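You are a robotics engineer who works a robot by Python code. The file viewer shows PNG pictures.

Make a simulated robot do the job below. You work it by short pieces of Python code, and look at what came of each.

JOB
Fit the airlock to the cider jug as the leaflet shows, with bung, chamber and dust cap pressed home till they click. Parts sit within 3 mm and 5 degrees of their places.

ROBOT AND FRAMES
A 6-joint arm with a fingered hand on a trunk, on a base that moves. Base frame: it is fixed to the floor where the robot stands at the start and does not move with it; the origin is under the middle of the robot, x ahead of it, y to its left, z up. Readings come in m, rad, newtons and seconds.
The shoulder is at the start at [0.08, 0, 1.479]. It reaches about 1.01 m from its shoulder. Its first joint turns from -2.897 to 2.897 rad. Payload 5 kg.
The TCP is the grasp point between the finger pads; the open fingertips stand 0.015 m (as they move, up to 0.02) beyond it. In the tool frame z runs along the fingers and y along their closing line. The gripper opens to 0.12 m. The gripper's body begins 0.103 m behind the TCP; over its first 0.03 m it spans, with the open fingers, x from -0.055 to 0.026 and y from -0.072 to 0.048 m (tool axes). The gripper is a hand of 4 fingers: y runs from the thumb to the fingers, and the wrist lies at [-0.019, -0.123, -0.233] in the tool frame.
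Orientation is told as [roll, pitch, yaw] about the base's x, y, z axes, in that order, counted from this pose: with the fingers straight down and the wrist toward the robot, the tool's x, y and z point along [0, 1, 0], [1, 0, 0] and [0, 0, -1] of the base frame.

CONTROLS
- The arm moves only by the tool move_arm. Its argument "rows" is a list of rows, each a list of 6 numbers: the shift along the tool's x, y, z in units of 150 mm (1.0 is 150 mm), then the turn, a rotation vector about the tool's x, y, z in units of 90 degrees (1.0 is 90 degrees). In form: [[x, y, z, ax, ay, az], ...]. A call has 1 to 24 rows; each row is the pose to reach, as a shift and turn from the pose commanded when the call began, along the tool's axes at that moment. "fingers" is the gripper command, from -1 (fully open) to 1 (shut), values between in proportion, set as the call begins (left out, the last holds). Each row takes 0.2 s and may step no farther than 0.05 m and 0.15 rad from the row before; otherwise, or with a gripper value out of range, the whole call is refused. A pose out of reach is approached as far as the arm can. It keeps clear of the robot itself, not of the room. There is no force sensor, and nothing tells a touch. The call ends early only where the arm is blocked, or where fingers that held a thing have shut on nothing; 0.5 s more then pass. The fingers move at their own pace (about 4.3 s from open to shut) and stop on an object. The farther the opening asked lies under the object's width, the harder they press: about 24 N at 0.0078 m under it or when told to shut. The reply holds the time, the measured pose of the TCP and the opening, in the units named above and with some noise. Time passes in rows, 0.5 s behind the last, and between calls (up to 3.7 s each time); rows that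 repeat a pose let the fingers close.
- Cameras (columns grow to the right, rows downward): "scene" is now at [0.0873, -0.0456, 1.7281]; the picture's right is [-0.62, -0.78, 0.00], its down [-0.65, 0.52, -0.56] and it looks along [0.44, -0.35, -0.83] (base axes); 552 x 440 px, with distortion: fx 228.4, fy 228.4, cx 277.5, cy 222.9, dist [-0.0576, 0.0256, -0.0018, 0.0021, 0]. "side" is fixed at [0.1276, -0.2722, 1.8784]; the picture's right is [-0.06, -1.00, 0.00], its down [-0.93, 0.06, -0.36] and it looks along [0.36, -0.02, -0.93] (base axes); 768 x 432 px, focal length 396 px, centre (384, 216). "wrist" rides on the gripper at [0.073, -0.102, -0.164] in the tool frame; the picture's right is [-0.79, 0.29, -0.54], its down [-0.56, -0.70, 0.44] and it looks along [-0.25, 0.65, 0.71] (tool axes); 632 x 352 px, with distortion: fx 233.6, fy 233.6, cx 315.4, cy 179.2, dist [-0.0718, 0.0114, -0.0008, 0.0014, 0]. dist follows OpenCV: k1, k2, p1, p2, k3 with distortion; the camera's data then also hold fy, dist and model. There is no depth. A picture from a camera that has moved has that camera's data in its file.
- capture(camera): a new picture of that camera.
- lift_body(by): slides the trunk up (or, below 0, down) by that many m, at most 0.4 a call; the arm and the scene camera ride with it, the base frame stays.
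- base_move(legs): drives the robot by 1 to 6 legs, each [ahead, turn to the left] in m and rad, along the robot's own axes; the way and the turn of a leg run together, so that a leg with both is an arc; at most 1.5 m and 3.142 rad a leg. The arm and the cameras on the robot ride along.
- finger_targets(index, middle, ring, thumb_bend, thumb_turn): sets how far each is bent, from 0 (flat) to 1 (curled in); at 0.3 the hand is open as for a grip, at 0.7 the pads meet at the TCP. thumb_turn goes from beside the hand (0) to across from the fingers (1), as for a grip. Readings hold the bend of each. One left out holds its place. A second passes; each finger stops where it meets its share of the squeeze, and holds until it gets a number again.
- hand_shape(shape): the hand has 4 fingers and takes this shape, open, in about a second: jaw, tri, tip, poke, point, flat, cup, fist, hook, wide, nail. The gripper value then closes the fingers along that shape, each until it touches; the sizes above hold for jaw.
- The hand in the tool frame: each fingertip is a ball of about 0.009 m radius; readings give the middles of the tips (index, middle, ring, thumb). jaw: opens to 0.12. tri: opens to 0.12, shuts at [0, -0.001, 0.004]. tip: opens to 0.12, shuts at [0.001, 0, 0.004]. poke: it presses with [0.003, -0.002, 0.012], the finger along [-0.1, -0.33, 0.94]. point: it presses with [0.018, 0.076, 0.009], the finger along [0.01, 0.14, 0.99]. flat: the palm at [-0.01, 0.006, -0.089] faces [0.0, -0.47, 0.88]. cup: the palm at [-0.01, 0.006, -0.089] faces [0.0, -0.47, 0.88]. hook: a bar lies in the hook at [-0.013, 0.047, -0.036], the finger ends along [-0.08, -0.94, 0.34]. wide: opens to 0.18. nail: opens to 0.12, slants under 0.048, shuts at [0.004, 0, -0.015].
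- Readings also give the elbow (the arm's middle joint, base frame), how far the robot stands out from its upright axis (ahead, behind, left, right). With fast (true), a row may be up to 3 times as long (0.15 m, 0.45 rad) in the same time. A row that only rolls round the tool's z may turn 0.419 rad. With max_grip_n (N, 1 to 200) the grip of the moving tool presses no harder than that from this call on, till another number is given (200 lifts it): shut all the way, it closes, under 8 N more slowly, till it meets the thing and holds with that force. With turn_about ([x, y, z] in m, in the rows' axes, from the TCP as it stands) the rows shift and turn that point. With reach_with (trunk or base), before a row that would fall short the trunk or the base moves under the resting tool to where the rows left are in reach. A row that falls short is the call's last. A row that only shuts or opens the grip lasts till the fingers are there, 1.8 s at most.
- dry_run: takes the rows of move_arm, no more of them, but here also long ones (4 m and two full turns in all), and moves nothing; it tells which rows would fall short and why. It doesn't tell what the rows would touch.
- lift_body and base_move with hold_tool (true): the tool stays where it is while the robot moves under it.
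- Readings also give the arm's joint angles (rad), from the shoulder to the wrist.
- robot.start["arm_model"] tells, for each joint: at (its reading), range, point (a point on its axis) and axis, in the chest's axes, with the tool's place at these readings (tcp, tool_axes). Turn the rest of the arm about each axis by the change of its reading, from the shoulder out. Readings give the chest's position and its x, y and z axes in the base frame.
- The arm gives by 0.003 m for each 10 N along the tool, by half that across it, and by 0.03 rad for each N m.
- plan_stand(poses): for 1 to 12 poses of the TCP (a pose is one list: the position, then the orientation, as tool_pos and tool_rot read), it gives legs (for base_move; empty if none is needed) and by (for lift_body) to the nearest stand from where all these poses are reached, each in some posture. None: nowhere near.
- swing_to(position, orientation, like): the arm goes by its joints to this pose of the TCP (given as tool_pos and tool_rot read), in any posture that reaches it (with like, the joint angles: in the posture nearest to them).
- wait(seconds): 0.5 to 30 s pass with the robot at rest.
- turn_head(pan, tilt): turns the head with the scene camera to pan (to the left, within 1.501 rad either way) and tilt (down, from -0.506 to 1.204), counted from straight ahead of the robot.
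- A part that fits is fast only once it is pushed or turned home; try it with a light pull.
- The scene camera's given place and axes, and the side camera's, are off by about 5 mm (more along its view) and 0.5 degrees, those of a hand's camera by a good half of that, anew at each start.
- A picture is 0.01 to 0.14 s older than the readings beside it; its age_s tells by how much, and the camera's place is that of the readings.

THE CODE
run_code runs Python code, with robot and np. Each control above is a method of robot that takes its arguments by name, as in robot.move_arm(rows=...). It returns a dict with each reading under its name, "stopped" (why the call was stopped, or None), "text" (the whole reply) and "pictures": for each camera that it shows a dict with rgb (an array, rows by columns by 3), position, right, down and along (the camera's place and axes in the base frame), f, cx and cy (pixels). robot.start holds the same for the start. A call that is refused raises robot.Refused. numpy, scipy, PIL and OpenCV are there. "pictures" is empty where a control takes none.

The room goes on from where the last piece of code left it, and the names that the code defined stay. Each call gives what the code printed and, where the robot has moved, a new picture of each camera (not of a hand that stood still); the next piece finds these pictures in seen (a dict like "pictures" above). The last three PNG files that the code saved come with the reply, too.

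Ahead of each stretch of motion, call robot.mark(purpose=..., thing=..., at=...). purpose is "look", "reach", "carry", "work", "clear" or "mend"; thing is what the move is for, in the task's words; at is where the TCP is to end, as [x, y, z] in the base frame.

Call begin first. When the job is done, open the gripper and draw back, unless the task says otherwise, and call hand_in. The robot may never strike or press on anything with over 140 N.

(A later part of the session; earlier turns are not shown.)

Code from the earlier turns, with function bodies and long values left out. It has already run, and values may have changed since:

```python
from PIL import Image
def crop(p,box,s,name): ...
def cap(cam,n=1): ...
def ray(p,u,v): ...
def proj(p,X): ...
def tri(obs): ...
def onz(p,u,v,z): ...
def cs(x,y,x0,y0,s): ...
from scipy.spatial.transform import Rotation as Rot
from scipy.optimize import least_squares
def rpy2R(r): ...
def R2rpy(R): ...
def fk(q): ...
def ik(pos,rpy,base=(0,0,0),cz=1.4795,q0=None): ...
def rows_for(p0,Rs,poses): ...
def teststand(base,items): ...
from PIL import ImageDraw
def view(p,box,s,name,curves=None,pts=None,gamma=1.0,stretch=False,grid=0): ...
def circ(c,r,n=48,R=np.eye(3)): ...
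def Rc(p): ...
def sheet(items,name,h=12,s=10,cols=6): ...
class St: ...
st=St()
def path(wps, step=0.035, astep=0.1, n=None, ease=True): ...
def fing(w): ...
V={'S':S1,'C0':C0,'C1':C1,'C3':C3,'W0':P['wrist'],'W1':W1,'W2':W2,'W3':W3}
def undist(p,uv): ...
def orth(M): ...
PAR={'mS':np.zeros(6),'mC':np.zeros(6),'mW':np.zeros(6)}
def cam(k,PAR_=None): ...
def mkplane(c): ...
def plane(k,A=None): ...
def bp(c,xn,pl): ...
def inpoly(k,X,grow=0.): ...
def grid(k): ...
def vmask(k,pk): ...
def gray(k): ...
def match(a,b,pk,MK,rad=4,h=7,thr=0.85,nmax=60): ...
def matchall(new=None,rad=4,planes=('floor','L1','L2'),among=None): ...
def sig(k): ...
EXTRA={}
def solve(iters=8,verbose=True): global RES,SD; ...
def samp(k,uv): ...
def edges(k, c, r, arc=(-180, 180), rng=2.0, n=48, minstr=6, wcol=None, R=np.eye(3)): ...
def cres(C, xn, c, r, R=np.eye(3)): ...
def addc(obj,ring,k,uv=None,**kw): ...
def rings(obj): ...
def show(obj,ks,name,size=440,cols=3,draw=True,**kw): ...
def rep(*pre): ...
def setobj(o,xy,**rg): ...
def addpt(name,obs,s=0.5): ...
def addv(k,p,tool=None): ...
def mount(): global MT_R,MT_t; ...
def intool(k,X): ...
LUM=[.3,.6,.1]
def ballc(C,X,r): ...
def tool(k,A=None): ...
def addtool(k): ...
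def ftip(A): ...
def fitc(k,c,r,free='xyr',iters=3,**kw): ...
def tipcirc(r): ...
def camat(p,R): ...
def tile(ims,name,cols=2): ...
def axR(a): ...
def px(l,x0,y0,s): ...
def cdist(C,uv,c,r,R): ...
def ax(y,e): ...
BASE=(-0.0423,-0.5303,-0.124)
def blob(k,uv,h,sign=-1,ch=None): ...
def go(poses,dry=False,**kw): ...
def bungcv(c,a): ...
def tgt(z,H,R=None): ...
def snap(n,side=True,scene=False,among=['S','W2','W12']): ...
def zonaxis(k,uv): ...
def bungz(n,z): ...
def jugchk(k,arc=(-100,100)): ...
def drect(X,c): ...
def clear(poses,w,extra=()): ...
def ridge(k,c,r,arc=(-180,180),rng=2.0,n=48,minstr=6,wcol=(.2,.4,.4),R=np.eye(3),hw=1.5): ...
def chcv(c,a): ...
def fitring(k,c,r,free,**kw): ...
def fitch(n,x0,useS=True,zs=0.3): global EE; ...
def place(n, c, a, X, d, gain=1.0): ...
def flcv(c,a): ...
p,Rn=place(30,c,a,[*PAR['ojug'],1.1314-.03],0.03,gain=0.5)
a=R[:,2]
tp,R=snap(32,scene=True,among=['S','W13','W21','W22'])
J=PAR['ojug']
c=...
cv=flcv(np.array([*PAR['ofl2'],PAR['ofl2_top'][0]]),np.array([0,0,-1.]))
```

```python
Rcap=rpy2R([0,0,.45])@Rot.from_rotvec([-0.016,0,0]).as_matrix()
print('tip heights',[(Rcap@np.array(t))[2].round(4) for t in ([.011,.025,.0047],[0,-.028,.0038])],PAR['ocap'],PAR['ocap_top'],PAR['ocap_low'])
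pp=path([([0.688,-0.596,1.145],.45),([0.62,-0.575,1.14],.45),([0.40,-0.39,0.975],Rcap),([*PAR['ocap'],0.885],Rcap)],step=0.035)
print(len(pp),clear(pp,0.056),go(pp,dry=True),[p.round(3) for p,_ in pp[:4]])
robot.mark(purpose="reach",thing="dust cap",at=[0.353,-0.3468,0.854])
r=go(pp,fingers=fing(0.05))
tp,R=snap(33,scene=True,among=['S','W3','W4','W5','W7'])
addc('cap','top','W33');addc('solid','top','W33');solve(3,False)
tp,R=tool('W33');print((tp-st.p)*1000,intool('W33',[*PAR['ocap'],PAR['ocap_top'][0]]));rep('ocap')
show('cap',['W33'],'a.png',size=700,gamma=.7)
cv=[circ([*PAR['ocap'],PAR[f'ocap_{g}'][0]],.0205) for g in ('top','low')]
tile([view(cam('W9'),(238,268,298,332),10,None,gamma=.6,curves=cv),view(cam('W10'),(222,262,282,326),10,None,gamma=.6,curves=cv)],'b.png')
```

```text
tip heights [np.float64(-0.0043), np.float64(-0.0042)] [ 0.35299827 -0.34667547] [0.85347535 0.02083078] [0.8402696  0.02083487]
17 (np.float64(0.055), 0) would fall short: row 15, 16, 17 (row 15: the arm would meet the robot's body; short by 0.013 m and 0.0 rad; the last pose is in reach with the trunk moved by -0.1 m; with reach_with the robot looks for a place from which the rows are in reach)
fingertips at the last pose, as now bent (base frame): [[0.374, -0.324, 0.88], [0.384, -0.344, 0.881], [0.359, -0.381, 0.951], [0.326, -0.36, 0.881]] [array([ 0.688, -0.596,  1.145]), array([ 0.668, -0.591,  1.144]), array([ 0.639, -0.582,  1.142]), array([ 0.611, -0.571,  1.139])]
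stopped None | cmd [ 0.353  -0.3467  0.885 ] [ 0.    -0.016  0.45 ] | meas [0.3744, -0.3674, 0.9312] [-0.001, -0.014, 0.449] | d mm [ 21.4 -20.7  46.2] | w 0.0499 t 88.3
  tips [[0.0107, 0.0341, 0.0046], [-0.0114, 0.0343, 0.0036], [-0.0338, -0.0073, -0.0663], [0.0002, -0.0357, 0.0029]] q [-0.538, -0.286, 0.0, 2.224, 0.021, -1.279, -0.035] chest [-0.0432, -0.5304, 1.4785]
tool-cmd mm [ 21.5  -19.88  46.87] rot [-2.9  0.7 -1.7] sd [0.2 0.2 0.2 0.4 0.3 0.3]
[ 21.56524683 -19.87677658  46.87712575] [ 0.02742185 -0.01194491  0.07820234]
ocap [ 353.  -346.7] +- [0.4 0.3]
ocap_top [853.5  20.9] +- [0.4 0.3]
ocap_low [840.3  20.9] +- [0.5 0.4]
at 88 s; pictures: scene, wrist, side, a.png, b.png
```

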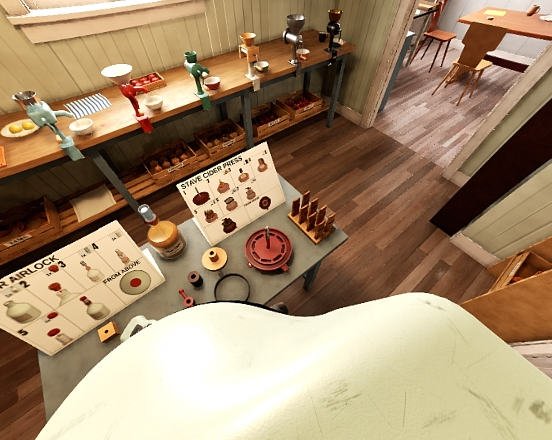

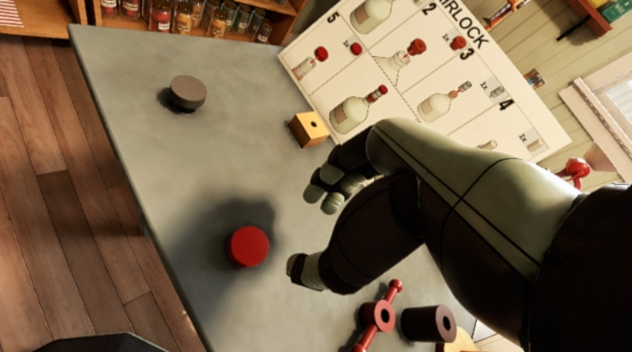

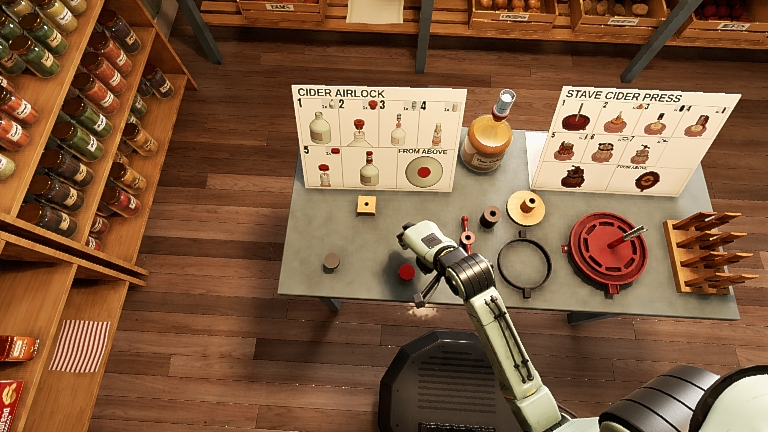

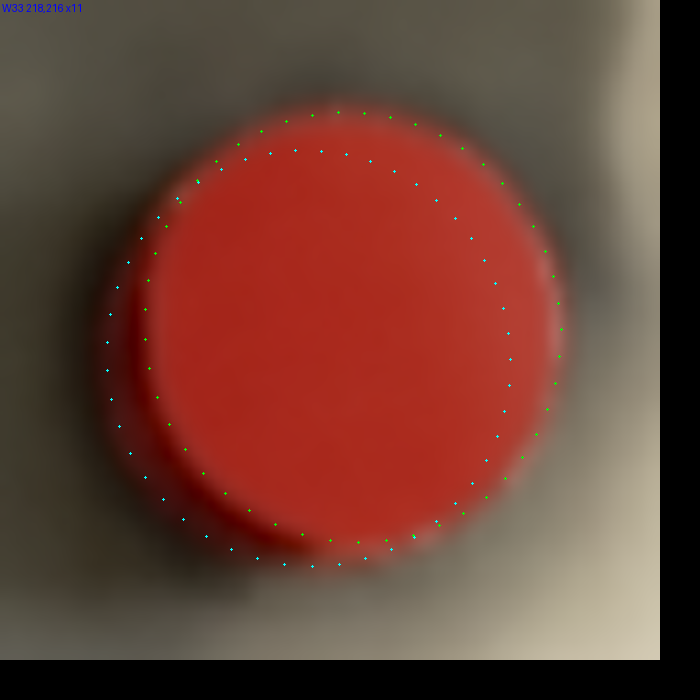

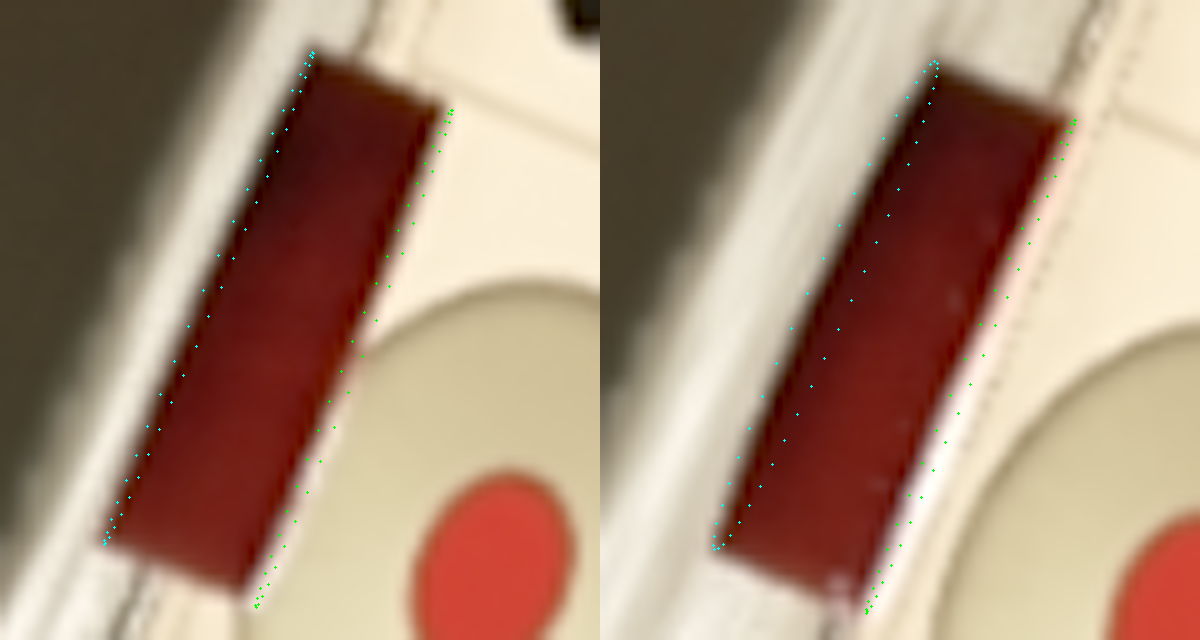

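```python
print(r['text'])
d=robot.dry_run(rows=[[0,0,0,0,0,0]]);print(d['text'])
tp,R=tool('W33');print((tp+np.array(r['fingertips'])@R.T).round(4))
st.p=(tp+np.array(r['tool_pos']))/2;st.R=rpy2R([-0.001,-0.015,0.449])
for y in (-0.6,-0.4,-0.25,-0.1,0.9,1.05,1.2):
    Rcap=rpy2R([0,0,y])@Rot.from_rotvec([-0.016,0,0]).as_matrix()
    pp=path([([*PAR['ocap'],0.885],Rcap)],astep=.11)+[(np.array([*PAR['ocap'],0.85]),Rcap)]
    q,e,pts=ik(pp[-1][0],R2rpy(Rcap),BASE,1.4788,r['joint angles'])
    print(y,len(pp),q.round(2),go(pp,dry=True).split('\n')[0][:150])
```

```text
clock: 88.3
tool_pos: [0.3744, -0.3674, 0.9312]
tool_rot: [-0.001, -0.014, 0.449]
gripper_width: 0.0499
shape: tri
bend: [0.53, 0.53, 0.95, 0.54, 1.0]
fingertips: [[0.0107, 0.0341, 0.0046], [-0.0114, 0.0343, 0.0036], [-0.0338, -0.0073, -0.0663], [0.0002, -0.0357, 0.0029]]
joint angles: [-0.538, -0.286, 0.0, 2.224, 0.021, -1.279, -0.035]
elbow: [-0.0322, -0.5706, 1.0757]
out of reach, approached as far as the arm can: row 15 (row 15: the arm would meet the robot's body; short by 0.013 m and 0.0 rad)
joints allow a turn about the tool's z of: [1.396, -1.396]
trunk travel left (down, up): [-0.758, 0.082]
robot x, y, heading: [-0.0421, -0.5305, -0.125]
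stands out: [0.471, 0.296, 0.338, 0.338]
chest position: [-0.0432, -0.5304, 1.4785]
chest axes: [[0.9923, -0.1237, -0.0001], [0.1237, 0.9923, 0.0], [0.0001, 0.0, 1.0]]
head pan, tilt: [-0.674, 0.977]
every row is in reach
fingertips at the last pose, as now bent (base frame): [[0.4, -0.342, 0.928], [0.41, -0.362, 0.929], [0.38, -0.4, 0.998], [0.343, -0.382, 0.928]]
[[ 0.4007 -0.3421  0.9277]
 [ 0.4105 -0.3619  0.9288]
 [ 0.3817 -0.4004  0.9981]
 [ 0.3423 -0.3818  0.9285]]
-0.6 12 [-1.02 -0.15  0.    1.86 -0.66 -1.64  1.42] would fall short: row 2, 3, 4, 5, 6, 7, 8, 9, 10, 11, 12 (row 2: the arm would meet the robot's body; short by 0.006 m and 0.122 rad; another posture 
-0.4 10 [-0.99 -0.21  0.    1.92 -0.63 -1.5   1.24] would fall short: row 1, 2, 3, 4, 5, 6, 7, 8, 9, 10 (row 1: the arm would meet the robot's body; short by 0.003 m and 0.052 rad; another posture of th
-0.25 9 [-0.95 -0.25  0.    1.95 -0.58 -1.39  1.1 ] would fall short: row 1, 2, 3, 4, 5, 6, 7, 8, 9 (row 1: the arm would meet the robot's body; short by 0.004 m and 0.052 rad; another posture of the ar
-0.1 7 [-0.91 -0.28  0.    1.98 -0.52 -1.28  0.93] would fall short: row 1, 2, 3, 4, 5, 6, 7 (row 1: the arm would meet the robot's body; short by 0.006 m and 0.052 rad; another posture of the arm reac
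0.9 7 [-0.44 -0.28  0.    1.98  0.38 -1.15 -0.64] would fall short: row 1, 2, 3, 4, 5, 6, 7 (row 1: the arm would meet the robot's body; short by 0.006 m and 0.052 rad; another posture of the arm reac
1.05 8 [-0.39 -0.25  0.    1.95  0.48 -1.24 -0.83] would fall short: row 1, 2, 3, 4, 5, 6, 7, 8 (row 1: the arm would meet the robot's body; short by 0.004 m and 0.052 rad; another posture of the arm r
1.2 9 [-0.36 -0.21  0.    1.92  0.55 -1.33 -1.  ] would fall short: row 2, 3, 4, 5, 6, 7, 8, 9 (row 2: the arm would meet the robot's body; short by 0.009 m and 0.122 rad; another posture of the arm r
at 88 s; pictures: scene, wrist, side
```

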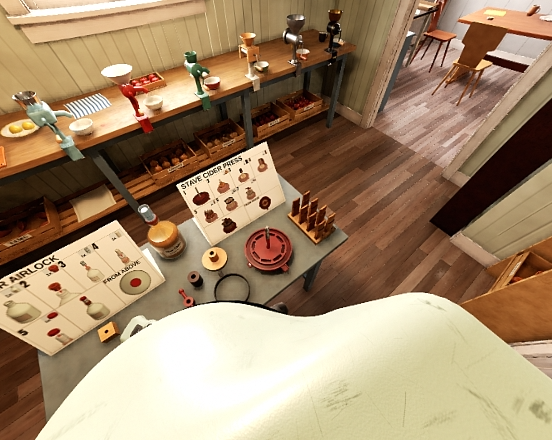

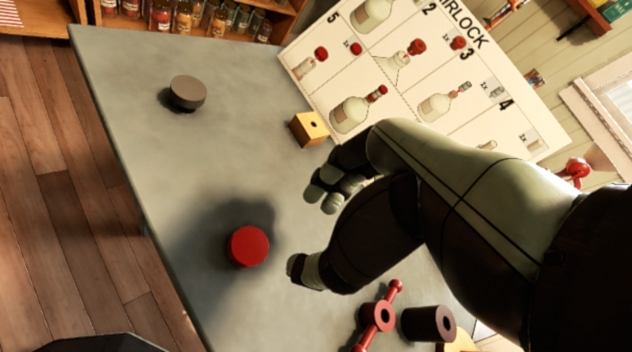

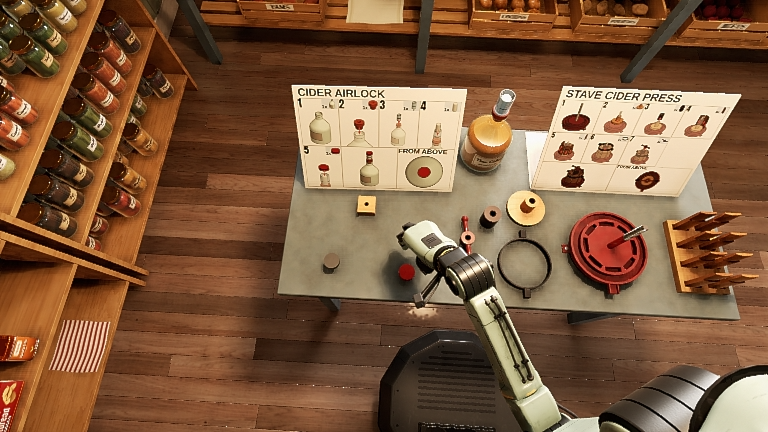

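```python
Rcap=rpy2R([0,0,-.4])@Rot.from_rotvec([-0.016,0,0]).as_matrix()
pp=path([([0.374,-0.356,0.922],rpy2R([0,-.012,0.03])),([*PAR['ocap'],0.882],Rcap)],astep=.105)
t=go(pp+[(np.array([*PAR['ocap'],0.85]),Rcap)],dry=True);print(len(pp),t)
if t.startswith('every'):
    robot.mark(purpose="reach",thing="dust cap",at=[0.353,-0.3468,0.854])
    r=go(pp,fingers=fing(0.054))
    tp,R=snap(34,among=['S','W3','W4','W5','W7','W33','W11'])
    addc('cap','top','W34');solve(3,False)
    tp,R=tool('W34');print((tp-st.p)*1000,intool('W34',[*PAR['ocap'],PAR['ocap_top'][0]]));rep('ocap','mW')
    show('cap',['W34'],'a.png',size=700,gamma=.7)
```

```text
10 every row is in reach
fingertips at the last pose, as now bent (base frame): [[0.388, -0.349, 0.846], [0.38, -0.37, 0.847], [0.331, -0.373, 0.916], [0.32, -0.333, 0.847]]
stopped None | cmd [ 0.353  -0.3467  0.882 ] [ 0.    -0.016 -0.4  ] | meas [0.3528, -0.3468, 0.8838] [0.0, -0.019, -0.405] | d mm [-0.2 -0.1  1.8] | w 0.0534 t 90.7
  tips [[0.0111, 0.0359, 0.0042], [-0.0116, 0.0357, 0.0042], [-0.0338, -0.0073, -0.0663], [0.0005, -0.0368, 0.0032]] q [-0.993, -0.199, 0.0, 2.005, -0.63, -1.578, 1.194] chest [-0.0432, -0.5302, 1.4785]
tool-cmd mm [-0.03  1.17  1.  ] rot [-1.9 -3.8 -5.3] sd [0.3 0.3 0.3 0.6 0.5 0.4]
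[0.07344482 0.96262458 1.16355091] [-0.00066306 -0.00024886  0.02985976]
mW [ 0.4 -2.  -2.9 -4.1 -0.2  1. ] +- [0.3 0.3 0.5 0.4 0.4 0.3]
ocap [ 353.1 -346.5] +- [0.3 0.3]
ocap_top [853.3  20.9] +- [0.4 0.2]
ocap_low [840.2  20.9] +- [0.5 0.4]
at 91 s; pictures: scene, wrist, side, a.png
```

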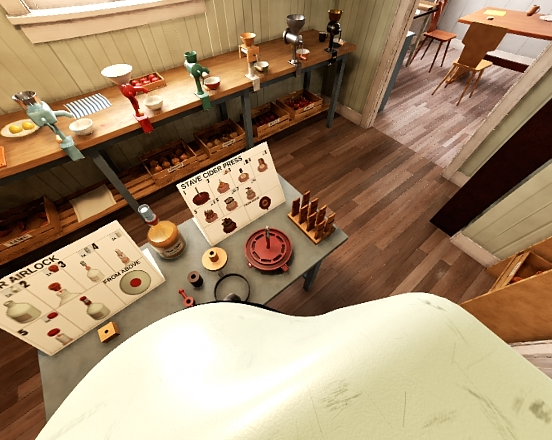

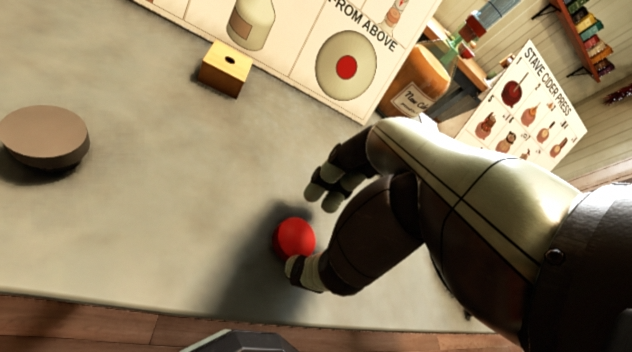

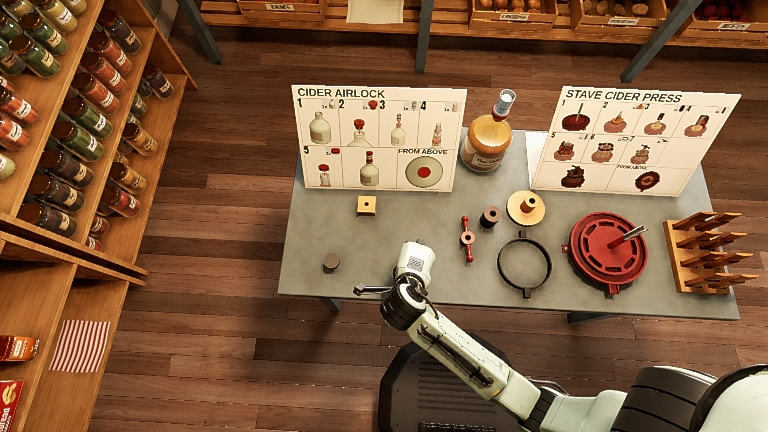

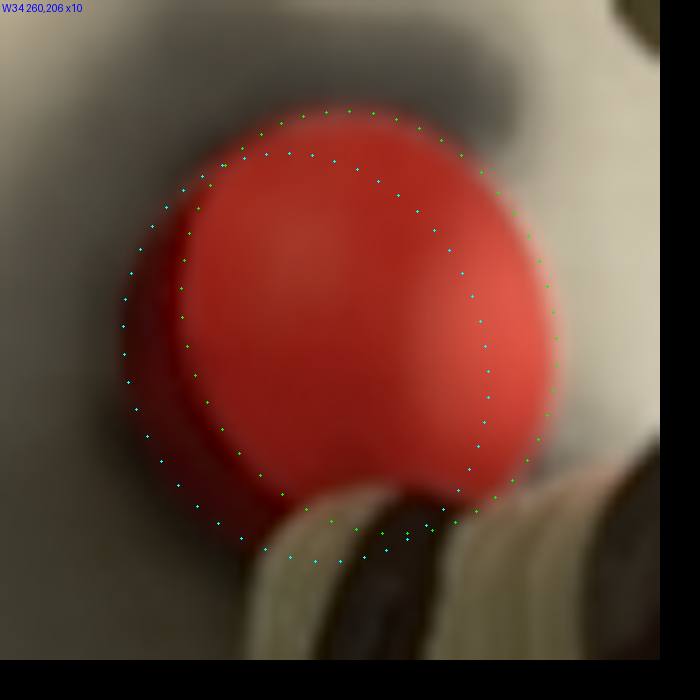

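```python
pg=np.array([*st.p[:2],0.8526])+st.R@[-0.0006,0,0]
r=go(path([(pg,st.R)],n=4),fingers=fing(0.048))
r=go([(st.p,st.R)],fingers=1,max_grip_n=5);print(tipcirc(r),r['bend'])
tp,R=snap(35,side=False,among=['S','W33','W34','W11'])
c=np.array([*PAR['ocap'],PAR['ocap_top'][0]]);HK=intool('W35',c);AK=R.T@[0,0,-1];print(HK,AK,(tp+np.array(r['fingertips'])@R.T)[:,2])
def capcv(c,a): return [circ(c,.0207,48,R=axR(a)),circ(c+a*.013,.0207,48,R=axR(a))]
tile([view(cam('W35'),(277,195,347,265),10,None,curves=cv,gamma=.6) for cv in (None,capcv(c,np.array([0,0,-1.])))],'a.png')
tile([view(cam(k),(455,0,525,50),10,None,gamma=.7) for k in ('W34','W35')],'b.png')
```

```text
stopped None | cmd [ 0.3527 -0.3473  0.8526] [ 0.    -0.016 -0.4  ] | meas [0.3529, -0.3472, 0.8558] [-0.001, -0.016, -0.404] | d mm [0.2 0.1 3.2] | w 0.049 t 91.8
  tips [[0.0118, 0.0326, 0.0044], [-0.0103, 0.0336, 0.004], [-0.0338, -0.0073, -0.0663], [0.0002, -0.0343, 0.0031]] q [-0.99, -0.206, 0.0, 1.93, -0.627, -1.511, 1.236] chest [-0.0438, -0.5306, 1.4787]
stopped None | cmd [ 0.3527 -0.3473  0.8526] [ 0.    -0.016 -0.4  ] | meas [0.3528, -0.3473, 0.8556] [0.001, -0.01, -0.403] | d mm [ 0.1 -0.   3. ] | w 0.0362 t 93.3
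  tips [[0.0111, 0.0241, 0.0051], [-0.0108, 0.0256, 0.0042], [-0.0334, -0.0081, -0.0699], [-0.0003, -0.0307, 0.0027]] q [-0.984, -0.206, 0.0, 1.932, -0.621, -1.511, 1.232] chest [-0.0438, -0.531, 1.4788]
[-1.7 -1.8 28.9] [0.6, 0.6, 0.97, 0.56, 1.0]
tool-cmd mm [-0.02  0.91  3.3 ] rot [ 3.   3.9 -2.6] sd [0.3 0.3 0.3 0.6 0.5 0.5]
[-0.00014024  0.00025381  0.00254602] [-0.00120798 -0.011252    0.99993596] [0.8510801  0.85197046 0.92565922 0.85284956]
at 93 s; pictures: scene, wrist, side, a.png, b.png
```

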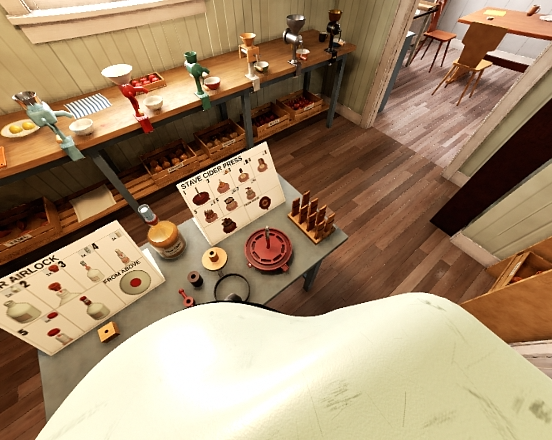

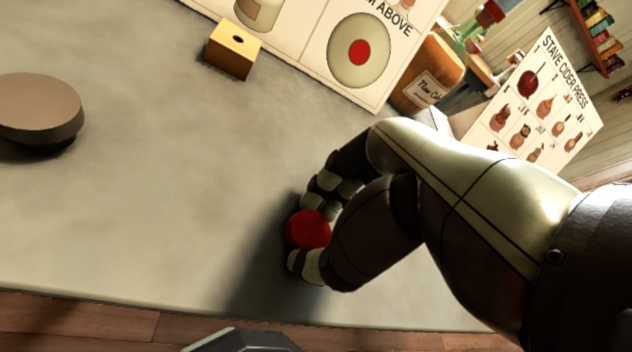

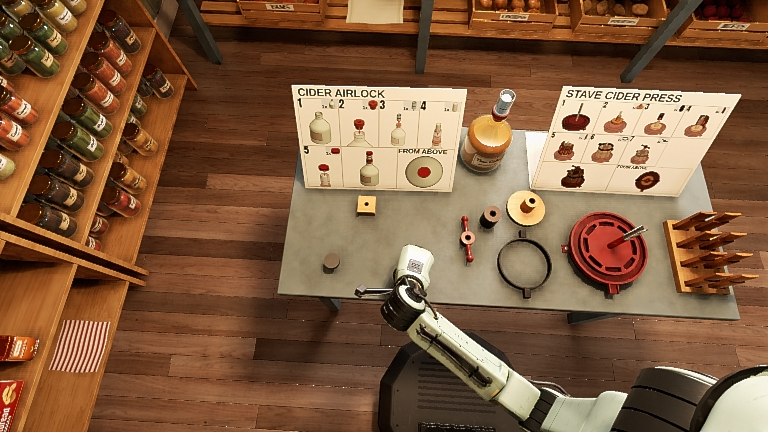

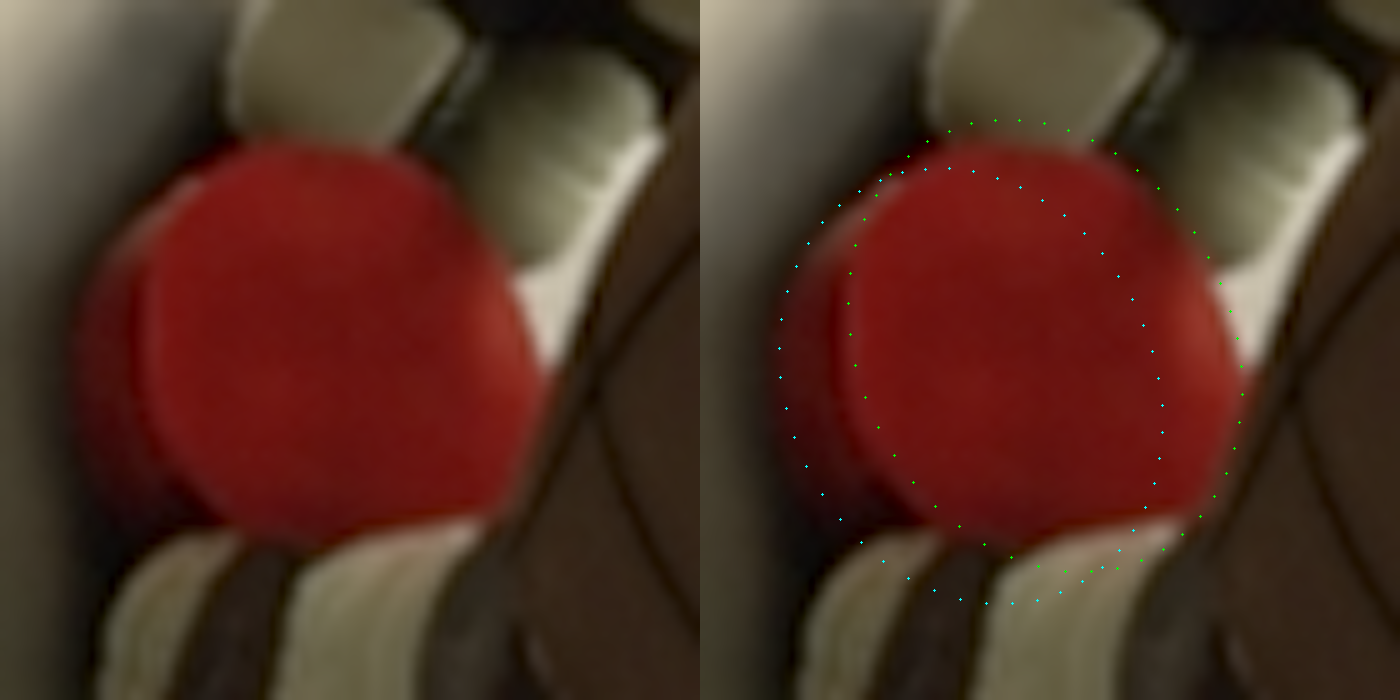

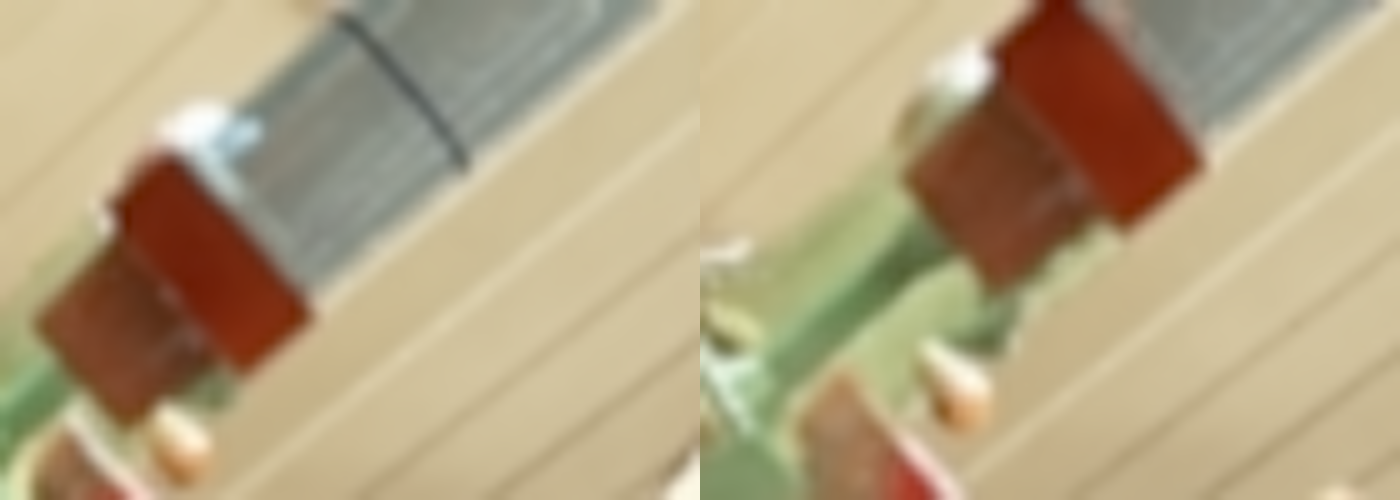

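```python
robot.mark(purpose="carry",thing="dust cap onto the chamber",at=[0.697,-0.5977,1.12])
r=go(path([(st.p+[0,0,0.014],st.R)],n=5));print(tipcirc(r))
tp,R=snap(36,side=False,among=['S','W34','W35'])
tile([view(cam('W36'),(277,195,347,265),10,None,curves=cv,gamma=.6) for cv in (None,capcv(tp+R@HK,R@AK))],'a.png')
```

```text
stopped None | cmd [ 0.3527 -0.3473  0.8666] [ 0.    -0.016 -0.4  ] | meas [0.3527, -0.3477, 0.8672] [-0.002, -0.016, -0.401] | d mm [-0.  -0.4  0.6] | w 0.0351 t 94.6
  tips [[0.0113, 0.023, 0.0045], [-0.0108, 0.0256, 0.0042], [-0.0332, -0.0079, -0.0759], [-0.0012, -0.0306, 0.0025]] q [-0.99, -0.206, 0.0, 1.963, -0.628, -1.539, 1.216] chest [-0.042, -0.5299, 1.4781]
[-2.8 -2.  28.7]
tool-cmd mm [-0.14  0.42  0.56] rot [-2.2  0.6 -1.8] sd [0.3 0.3 0.3 0.7 0.5 0.5]
at 95 s; pictures: scene, wrist, side, a.png
```

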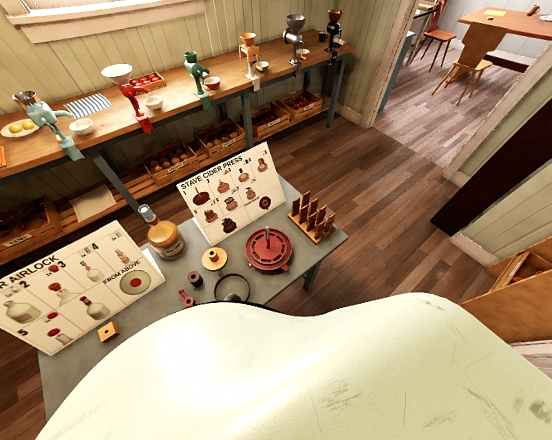

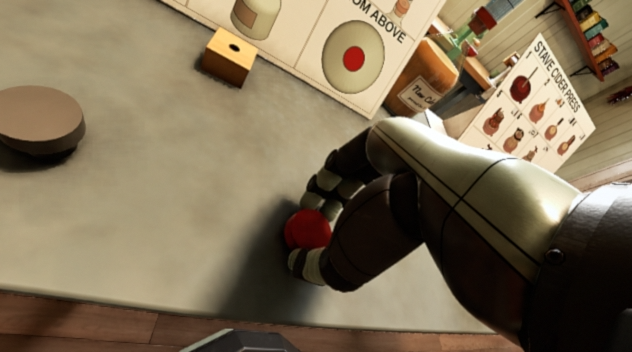

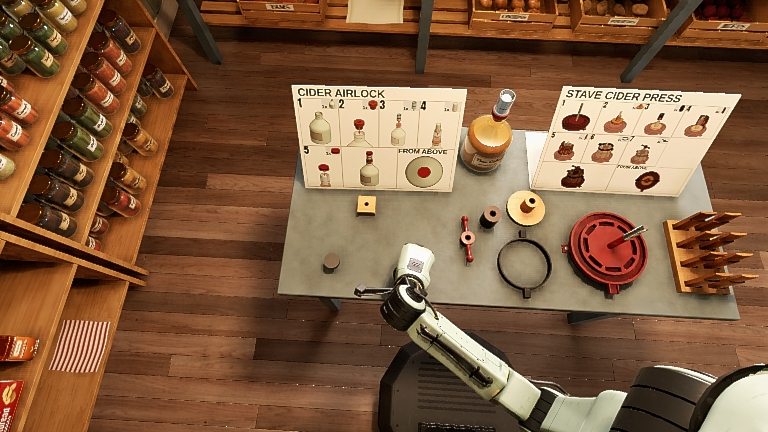

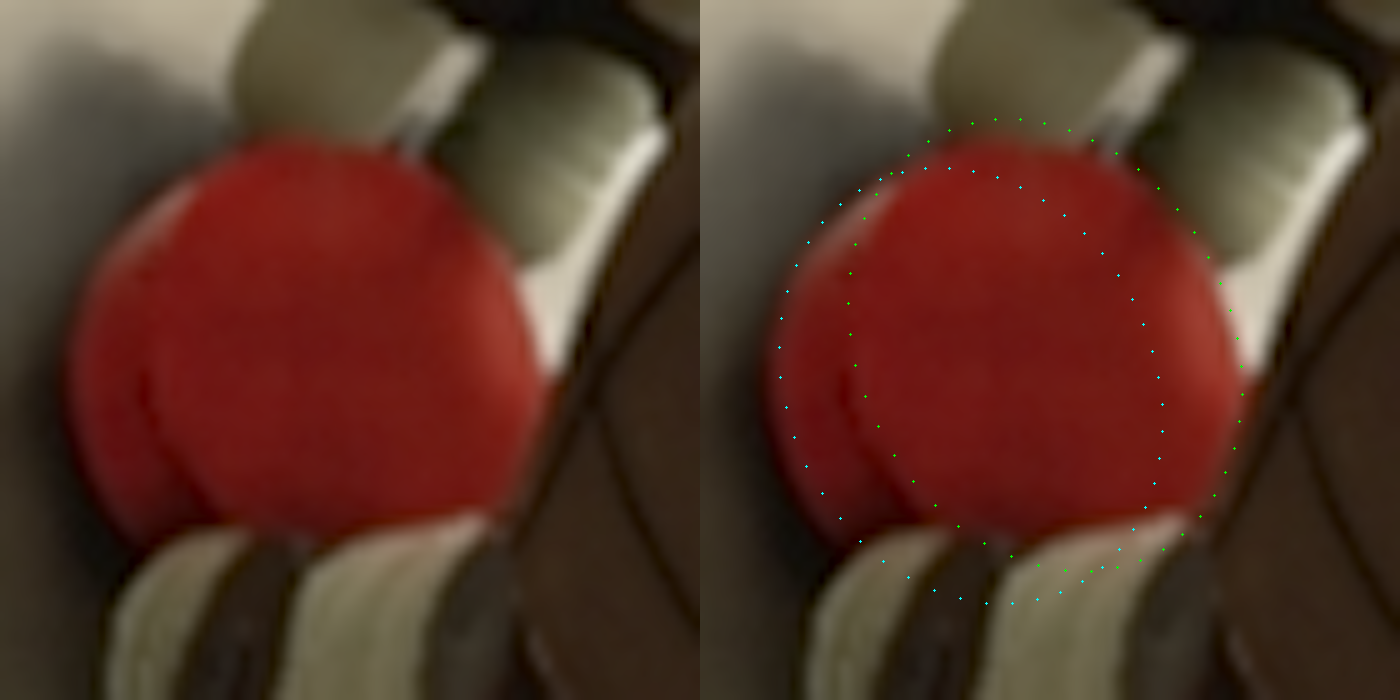

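```python
tilt=Rot.from_rotvec([-0.012,0,0]).as_matrix()
Ry=lambda y: rpy2R([0,0,y])@tilt
pp=path([([0.41,-0.39,0.925],Ry(-.33)),([0.61,-0.56,1.15],Ry(.25)),([0.6975,-0.5975,1.175],Ry(.45))],step=0.029)
t=go(pp,dry=True);print(len(pp),clear(pp,0.036),t)
if t.startswith('every'):
    r=go(pp);print(tipcirc(r))
    tp,R=snap(37,scene=True,among=['S','W2','W12','W21','W30'])
    HK=np.array([0,-0.0012,0.0025])
    cv=capcv(tp+R@HK,R@AK)+[circ([*PAR['oseat'],1.1153],.0168)]
    tile([view(cam('W37'),(250,195,340,275),7,None,gamma=.8,curves=cv),view(cam('W37'),(250,195,340,275),7,None,gamma=.8),view(cam('S37'),(490,65,535,110),14,None,gamma=.8,curves=cv),view(cam('C37'),(122,188,162,228),15,None,curves=cv)],'a.png')
```

```text
20 (np.float64(0.077), 17) every row is in reach
fingertips at the last pose, as now bent (base frame): [[0.713, -0.577, 1.171], [0.725, -0.596, 1.172], [0.704, -0.631, 1.251], [0.67, -0.612, 1.172]]
stopped None | cmd [ 0.6975 -0.5975  1.175 ] [ 0.    -0.012  0.45 ] | meas [0.6974, -0.5967, 1.1748] [0.003, -0.013, 0.45] | d mm [-0.1  0.8 -0.2] | w 0.0338 t 99.1
  tips [[0.0124, 0.0228, 0.0051], [-0.0112, 0.0249, 0.005], [-0.0338, -0.0062, -0.0754], [0.0008, -0.0303, 0.0036]] q [0.105, 0.726, 0.0, 1.609, 0.403, -1.777, -0.478] chest [-0.0421, -0.5298, 1.4781]
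[-1.7 -1.9 28.5]
tool-cmd mm [0.18 0.69 0.1 ] rot [ 1.9  2.8 -1.8] sd [0.2 0.2 0.2 0.5 0.5 0.4]
at 99 s; pictures: scene, wrist, side, a.png
```

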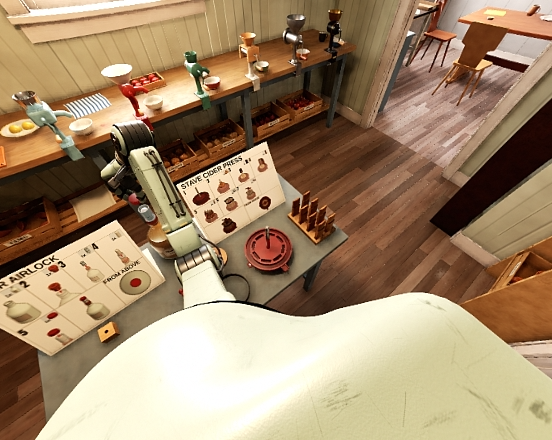

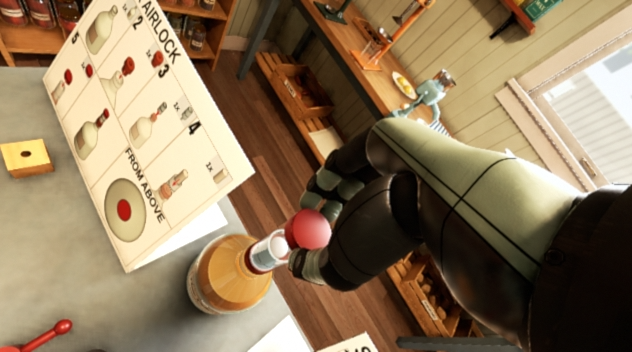

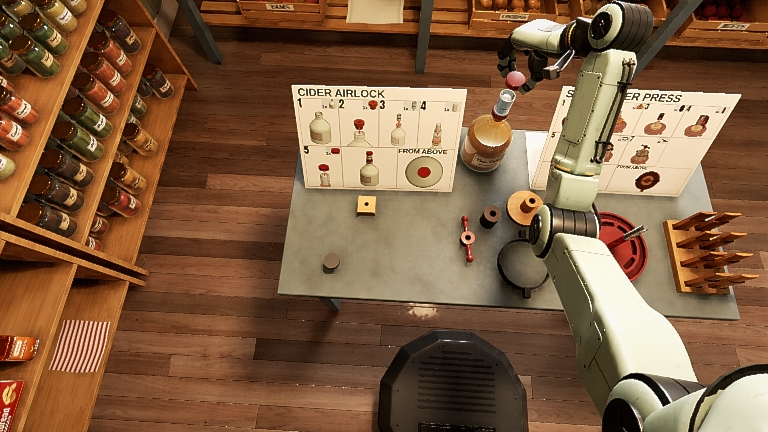

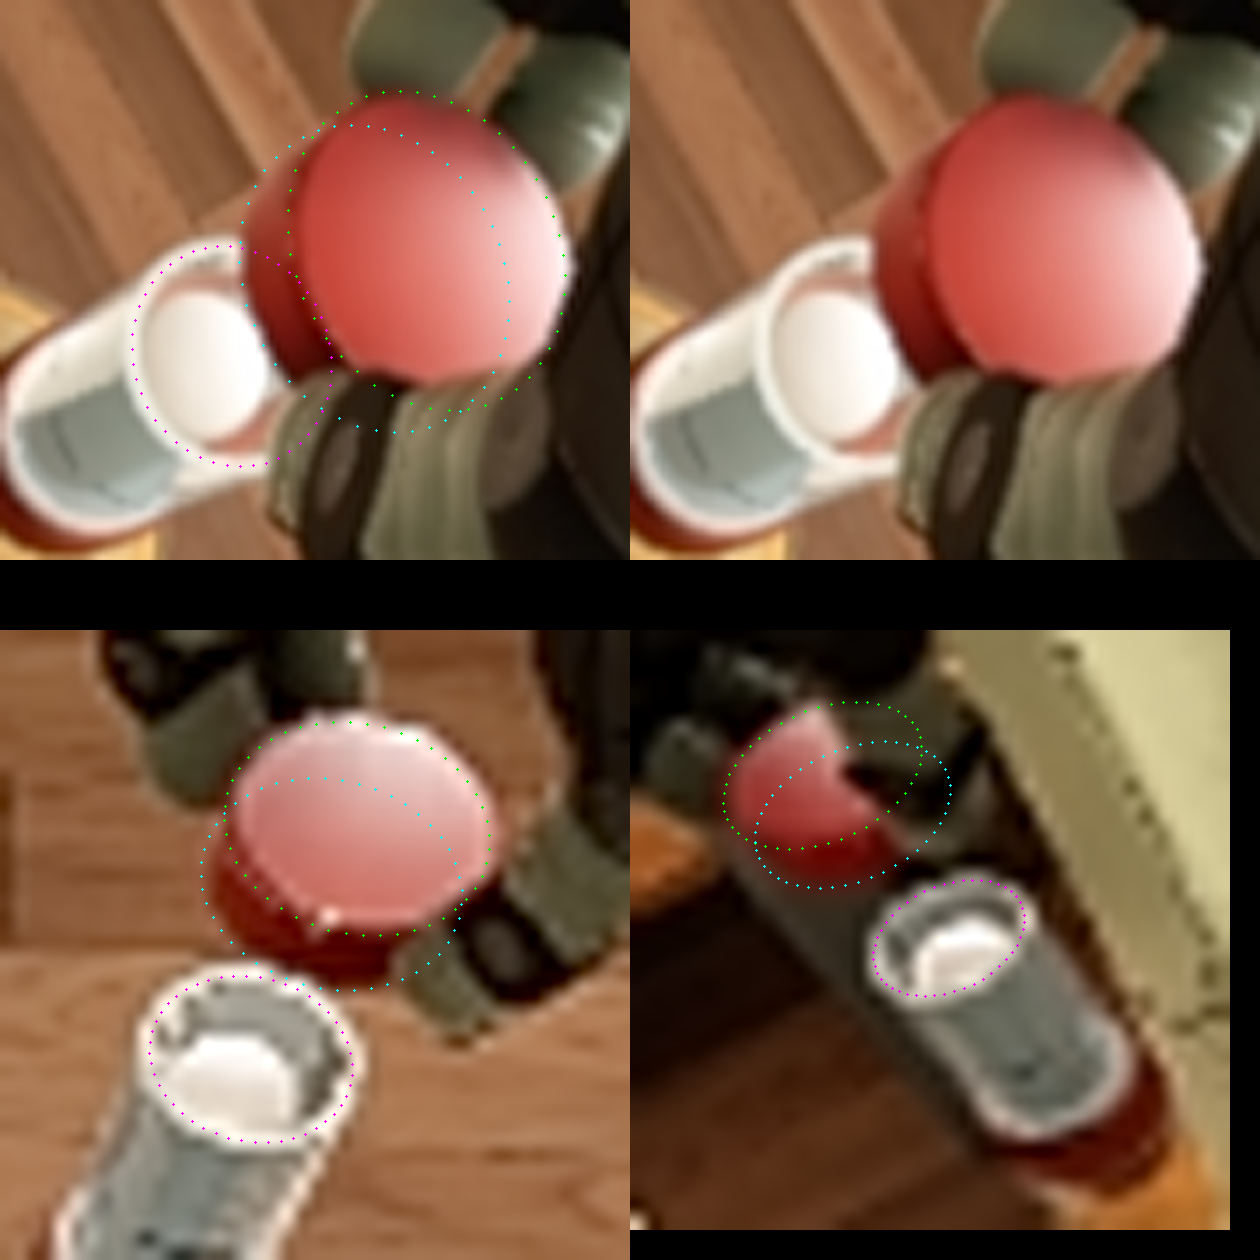

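```python
def fitcap(n,x0,useS=True,zs=0.5,rt=.0205,rb=.0207,h=.0128):
    tp,R=tool(f'W{n}');x0=np.array(x0,float);z0=x0[2];sc=np.array([.001]*3+[.02]*2)
    def pose(x):
        a=R@np.array([x[3],x[4],1.]);return tp+R@x[:3],a/np.linalg.norm(a)
    for it in range(3):
        c,a=pose(x0);Ra=axR(-a);E=[]
        L=[(f'W{n}',0,rt,dict(arc=[(-180,-95),(155,180)],minstr=5,n=72),1),(f'W{n}',0,rt,dict(arc=(-45,20),minstr=3,n=72,wcol=LUM),1),(f'W{n}',h,rb,dict(arc=(-80,-5),minstr=4,n=72),1)]
        if useS: L+=[(f'S{n}',0,rt,dict(arc=[(-180,25),(90,180)],rng=1.5,wcol=LUM),1),(f'S{n}',h,rb,dict(arc=(-80,20),rng=1.5,wcol=[-.3,-.6,-.1]),.7)]
        for k,d,rr,kw,w in L: E.append((cam(k),d,rr,w,edges(k,c+a*d,rr,R=Ra,**kw)))
        def f(d_):
            x=x0+d_*sc;c,a=pose(x);Ra=axR(a)
            return np.concatenate([w*cdist(C,uv,c+a*d,rr,Ra) for C,d,rr,w,uv in E if len(uv)]+[[(x[2]-z0)*1000*.3/zs]])
        s=least_squares(f,np.zeros(5),loss='soft_l1',f_scale=.3);x0=x0+s.x*sc
    c,a=pose(x0);print(n,'in tool',(x0*1000).round(1),'n',[len(e[-1]) for e in E],'res',np.median(np.abs(s.fun)).round(2),'top',c.round(4),'axis',a.round(4),'mouth',(c+a*h).round(4))
    return x0,c,a
for rt in (.0205,.0202):
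  for n,u_,zs in [(35,False,.01),(36,False,.01),(37,False,.01),(37,True,.5),(37,True,.01)]: xk,c,a=fitcap(n,[0,-.0012,.0027,0,-.011],u_,zs,rt=rt,rb=rt+.0002)
for z in (1.106,1.107,1.108):
    c_,rr,n,e=fitc('W37',[*PAR['ofl2'],z],.0115,free='xyr',arc=(-130,150),wcol=[.1,.3,.6],rng=1.5);print(z,((c_[:2]-PAR['oseat'])*1000).round(1),rr,n,e)
print(fitring('W37',[*PAR['oseat'],1.1153],.0168,'xy',arc=(-110,80),hw=2))
cv=capcv(c,a)
tile([view(cam('W36'),(280,200,340,260),10,None,gamma=.6),view(cam('W37'),(280,200,340,260),10,None,gamma=.8),view(cam('W37'),(280,200,340,260),10,None,gamma=.8,curves=cv),view(cam('S37'),(500,65,530,95),20,None,gamma=.8,curves=cv)],'b.png')
```

```text
35 in tool [ -0.7  -1.6   2.7 -20.3  28.8] n [22, 13, 15] res 0.2 top [ 0.3509 -0.3463  0.8532] axis [ 0.0293 -0.0334 -0.999 ] mouth [ 0.3513 -0.3467  0.8404]
36 in tool [ -0.2  -0.9   2.7 -55.   -7.2] n [22, 7, 15] res 0.33 top [ 0.3517 -0.3467  0.8645] axis [-0.014  -0.0562 -0.9983] mouth [ 0.3516 -0.3474  0.8517]
37 in tool [-1.6 -1.4  2.7 26.3 17.7] n [22, 13, 14] res 0.22 top [ 0.6971 -0.5989  1.1724] axis [ 0.0126  0.0385 -0.9992] mouth [ 0.6973 -0.5984  1.1596]
37 in tool [-1.3 -1.8  1.9 24.9 13.8] n [22, 13, 14, 40, 13] res 0.18 top [ 0.6967 -0.5987  1.1732] axis [ 0.0096  0.0355 -0.9993] mouth [ 0.6968 -0.5983  1.1604]
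37 in tool [-1.7 -1.4  2.7 24.  19.9] n [22, 13, 14, 40, 13] res 0.16 top [ 0.6972 -0.5989  1.1724] axis [ 0.0155  0.0374 -0.9992] mouth [ 0.6974 -0.5984  1.1596]
35 in tool [ -0.4  -1.7   2.7 -18.5  58.6] n [21, 12, 15] res 0.2 top [ 0.351  -0.346   0.8532] axis [ 0.0573 -0.0434 -0.9974] mouth [ 0.3517 -0.3466  0.8404]
36 in tool [  0.1  -0.8   2.7 -55.8  13. ] n [22, 8, 15] res 0.34 top [ 0.3519 -0.3465  0.8645] axis [ 0.0043 -0.0649 -0.9979] mouth [ 0.352  -0.3473  0.8517]
37 in tool [-1.4 -1.3  2.7 20.4 36.7] n [22, 13, 14] res 0.27 top [ 0.6971 -0.5986  1.1724] axis [ 0.0322  0.0414 -0.9986] mouth [ 0.6976 -0.5981  1.1596]
37 in tool [-0.8 -2.   1.3 11.9 21.7] n [22, 13, 14, 40, 13] res 0.22 top [ 0.6962 -0.5984  1.1738] axis [ 0.0224  0.0272 -0.9994] mouth [ 0.6965 -0.5981  1.161 ]
37 in tool [-1.5 -1.3  2.7 12.8 36.6] n [22, 13, 13, 40, 13] res 0.2 top [ 0.6972 -0.5987  1.1724] axis [ 0.0354  0.0345 -0.9988] mouth [ 0.6977 -0.5983  1.1596]
1.106 [-1.8  1.4] 0.011837049151591448 33 0.2744059575436728
1.107 [-2.3  1.5] 0.011789341832696554 33 0.2756057083126937
1.108 [-2.6  1.6] 0.011645310174737446 33 0.2851053613221047
(array([ 0.6967, -0.5974,  1.1153,  0.0168]), 26)
at 99 s; pictures: b.png
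```

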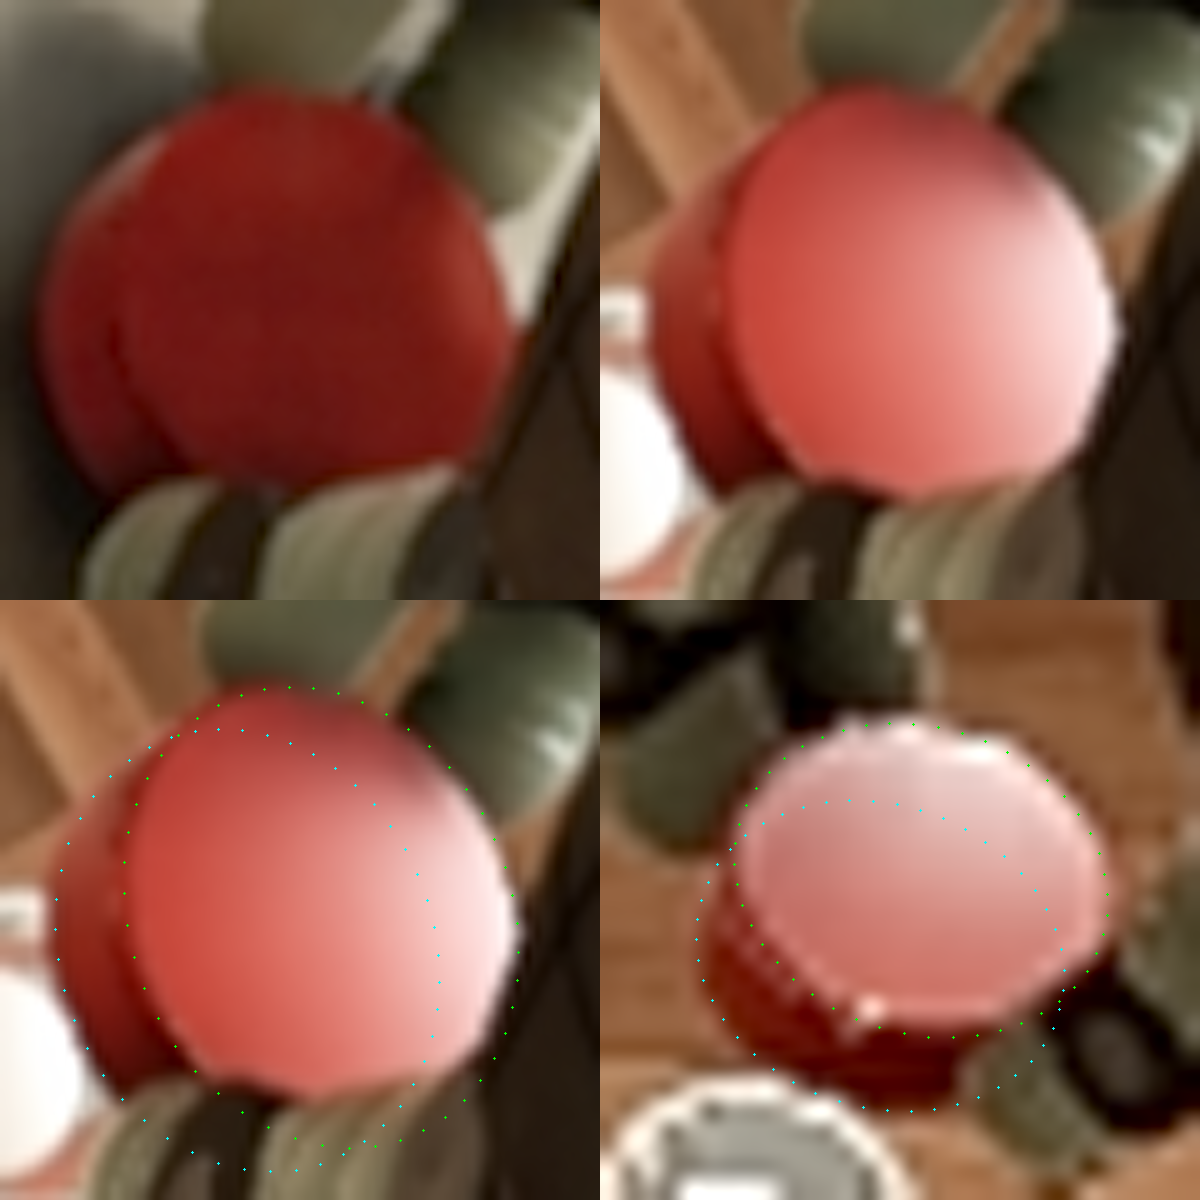

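```python
def rect(k,z,half=0.024,n=480,c=None,ch=None):
    c=PAR['oseat'] if c is None else c
    g=(np.arange(n)+.5)/n*2*half-half;X,Y=np.meshgrid(g,-g)
    uv=proj(cam(k),np.stack([X.ravel()+c[0],Y.ravel()+c[1],np.full(n*n,z)],1)).reshape(n,n,2)
    a=samp(k,uv)
    if ch is not None:
        a=a@np.array(ch[0]);a=np.repeat(((a-ch[1])/(ch[2]-ch[1])*255)[...,None],3,2)
    return Image.fromarray(np.clip(a,0,255).astype(np.uint8))
def ov(im,cs_,half=0.024):
    d=ImageDraw.Draw(im);n=im.width
    for (x,y,rr,col) in cs_:
        for t in np.linspace(0,2*np.pi,60,endpoint=False):
            u=(x+rr*np.cos(t)+half*1000)/(2000*half)*n;v=(half*1000-y-rr*np.sin(t))/(2000*half)*n;d.ellipse([u-1,v-1,u+1,v+1],fill=col)
    return im
V['W37']['rgbf']=(V['W37']['rgbf']+3*cap('wrist',24)['rgbf'])/4
ims=[]
for k in ('W32','W37'):
    ims+=[ov(rect(k,1.1153,ch=(LUM,120,255)),[(0,0,16.8,'red')]),ov(rect(k,1.108,ch=(LUM,120,255)),[(-2.2,1.4,11.5,'red')]),ov(rect(k,1.062,ch=(LUM,100,240)),[(0,0,16.8,'red'),(-2.2,1.4,11.5,'lime')])]
tile(ims,'a.png',3)
tile([view(cam('W34'),(462,0,526,44),18,None,stretch=True,curves=[circ([*PAR['oseat'],z],.018) for z in (1.059,1.062)]+[circ([*PAR['oseat']+[-.0022,.0014],z],.0115) for z in (1.062,1.108)])],'b.png',1)
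```

```text
at 99 s; pictures: a.png, b.png
```

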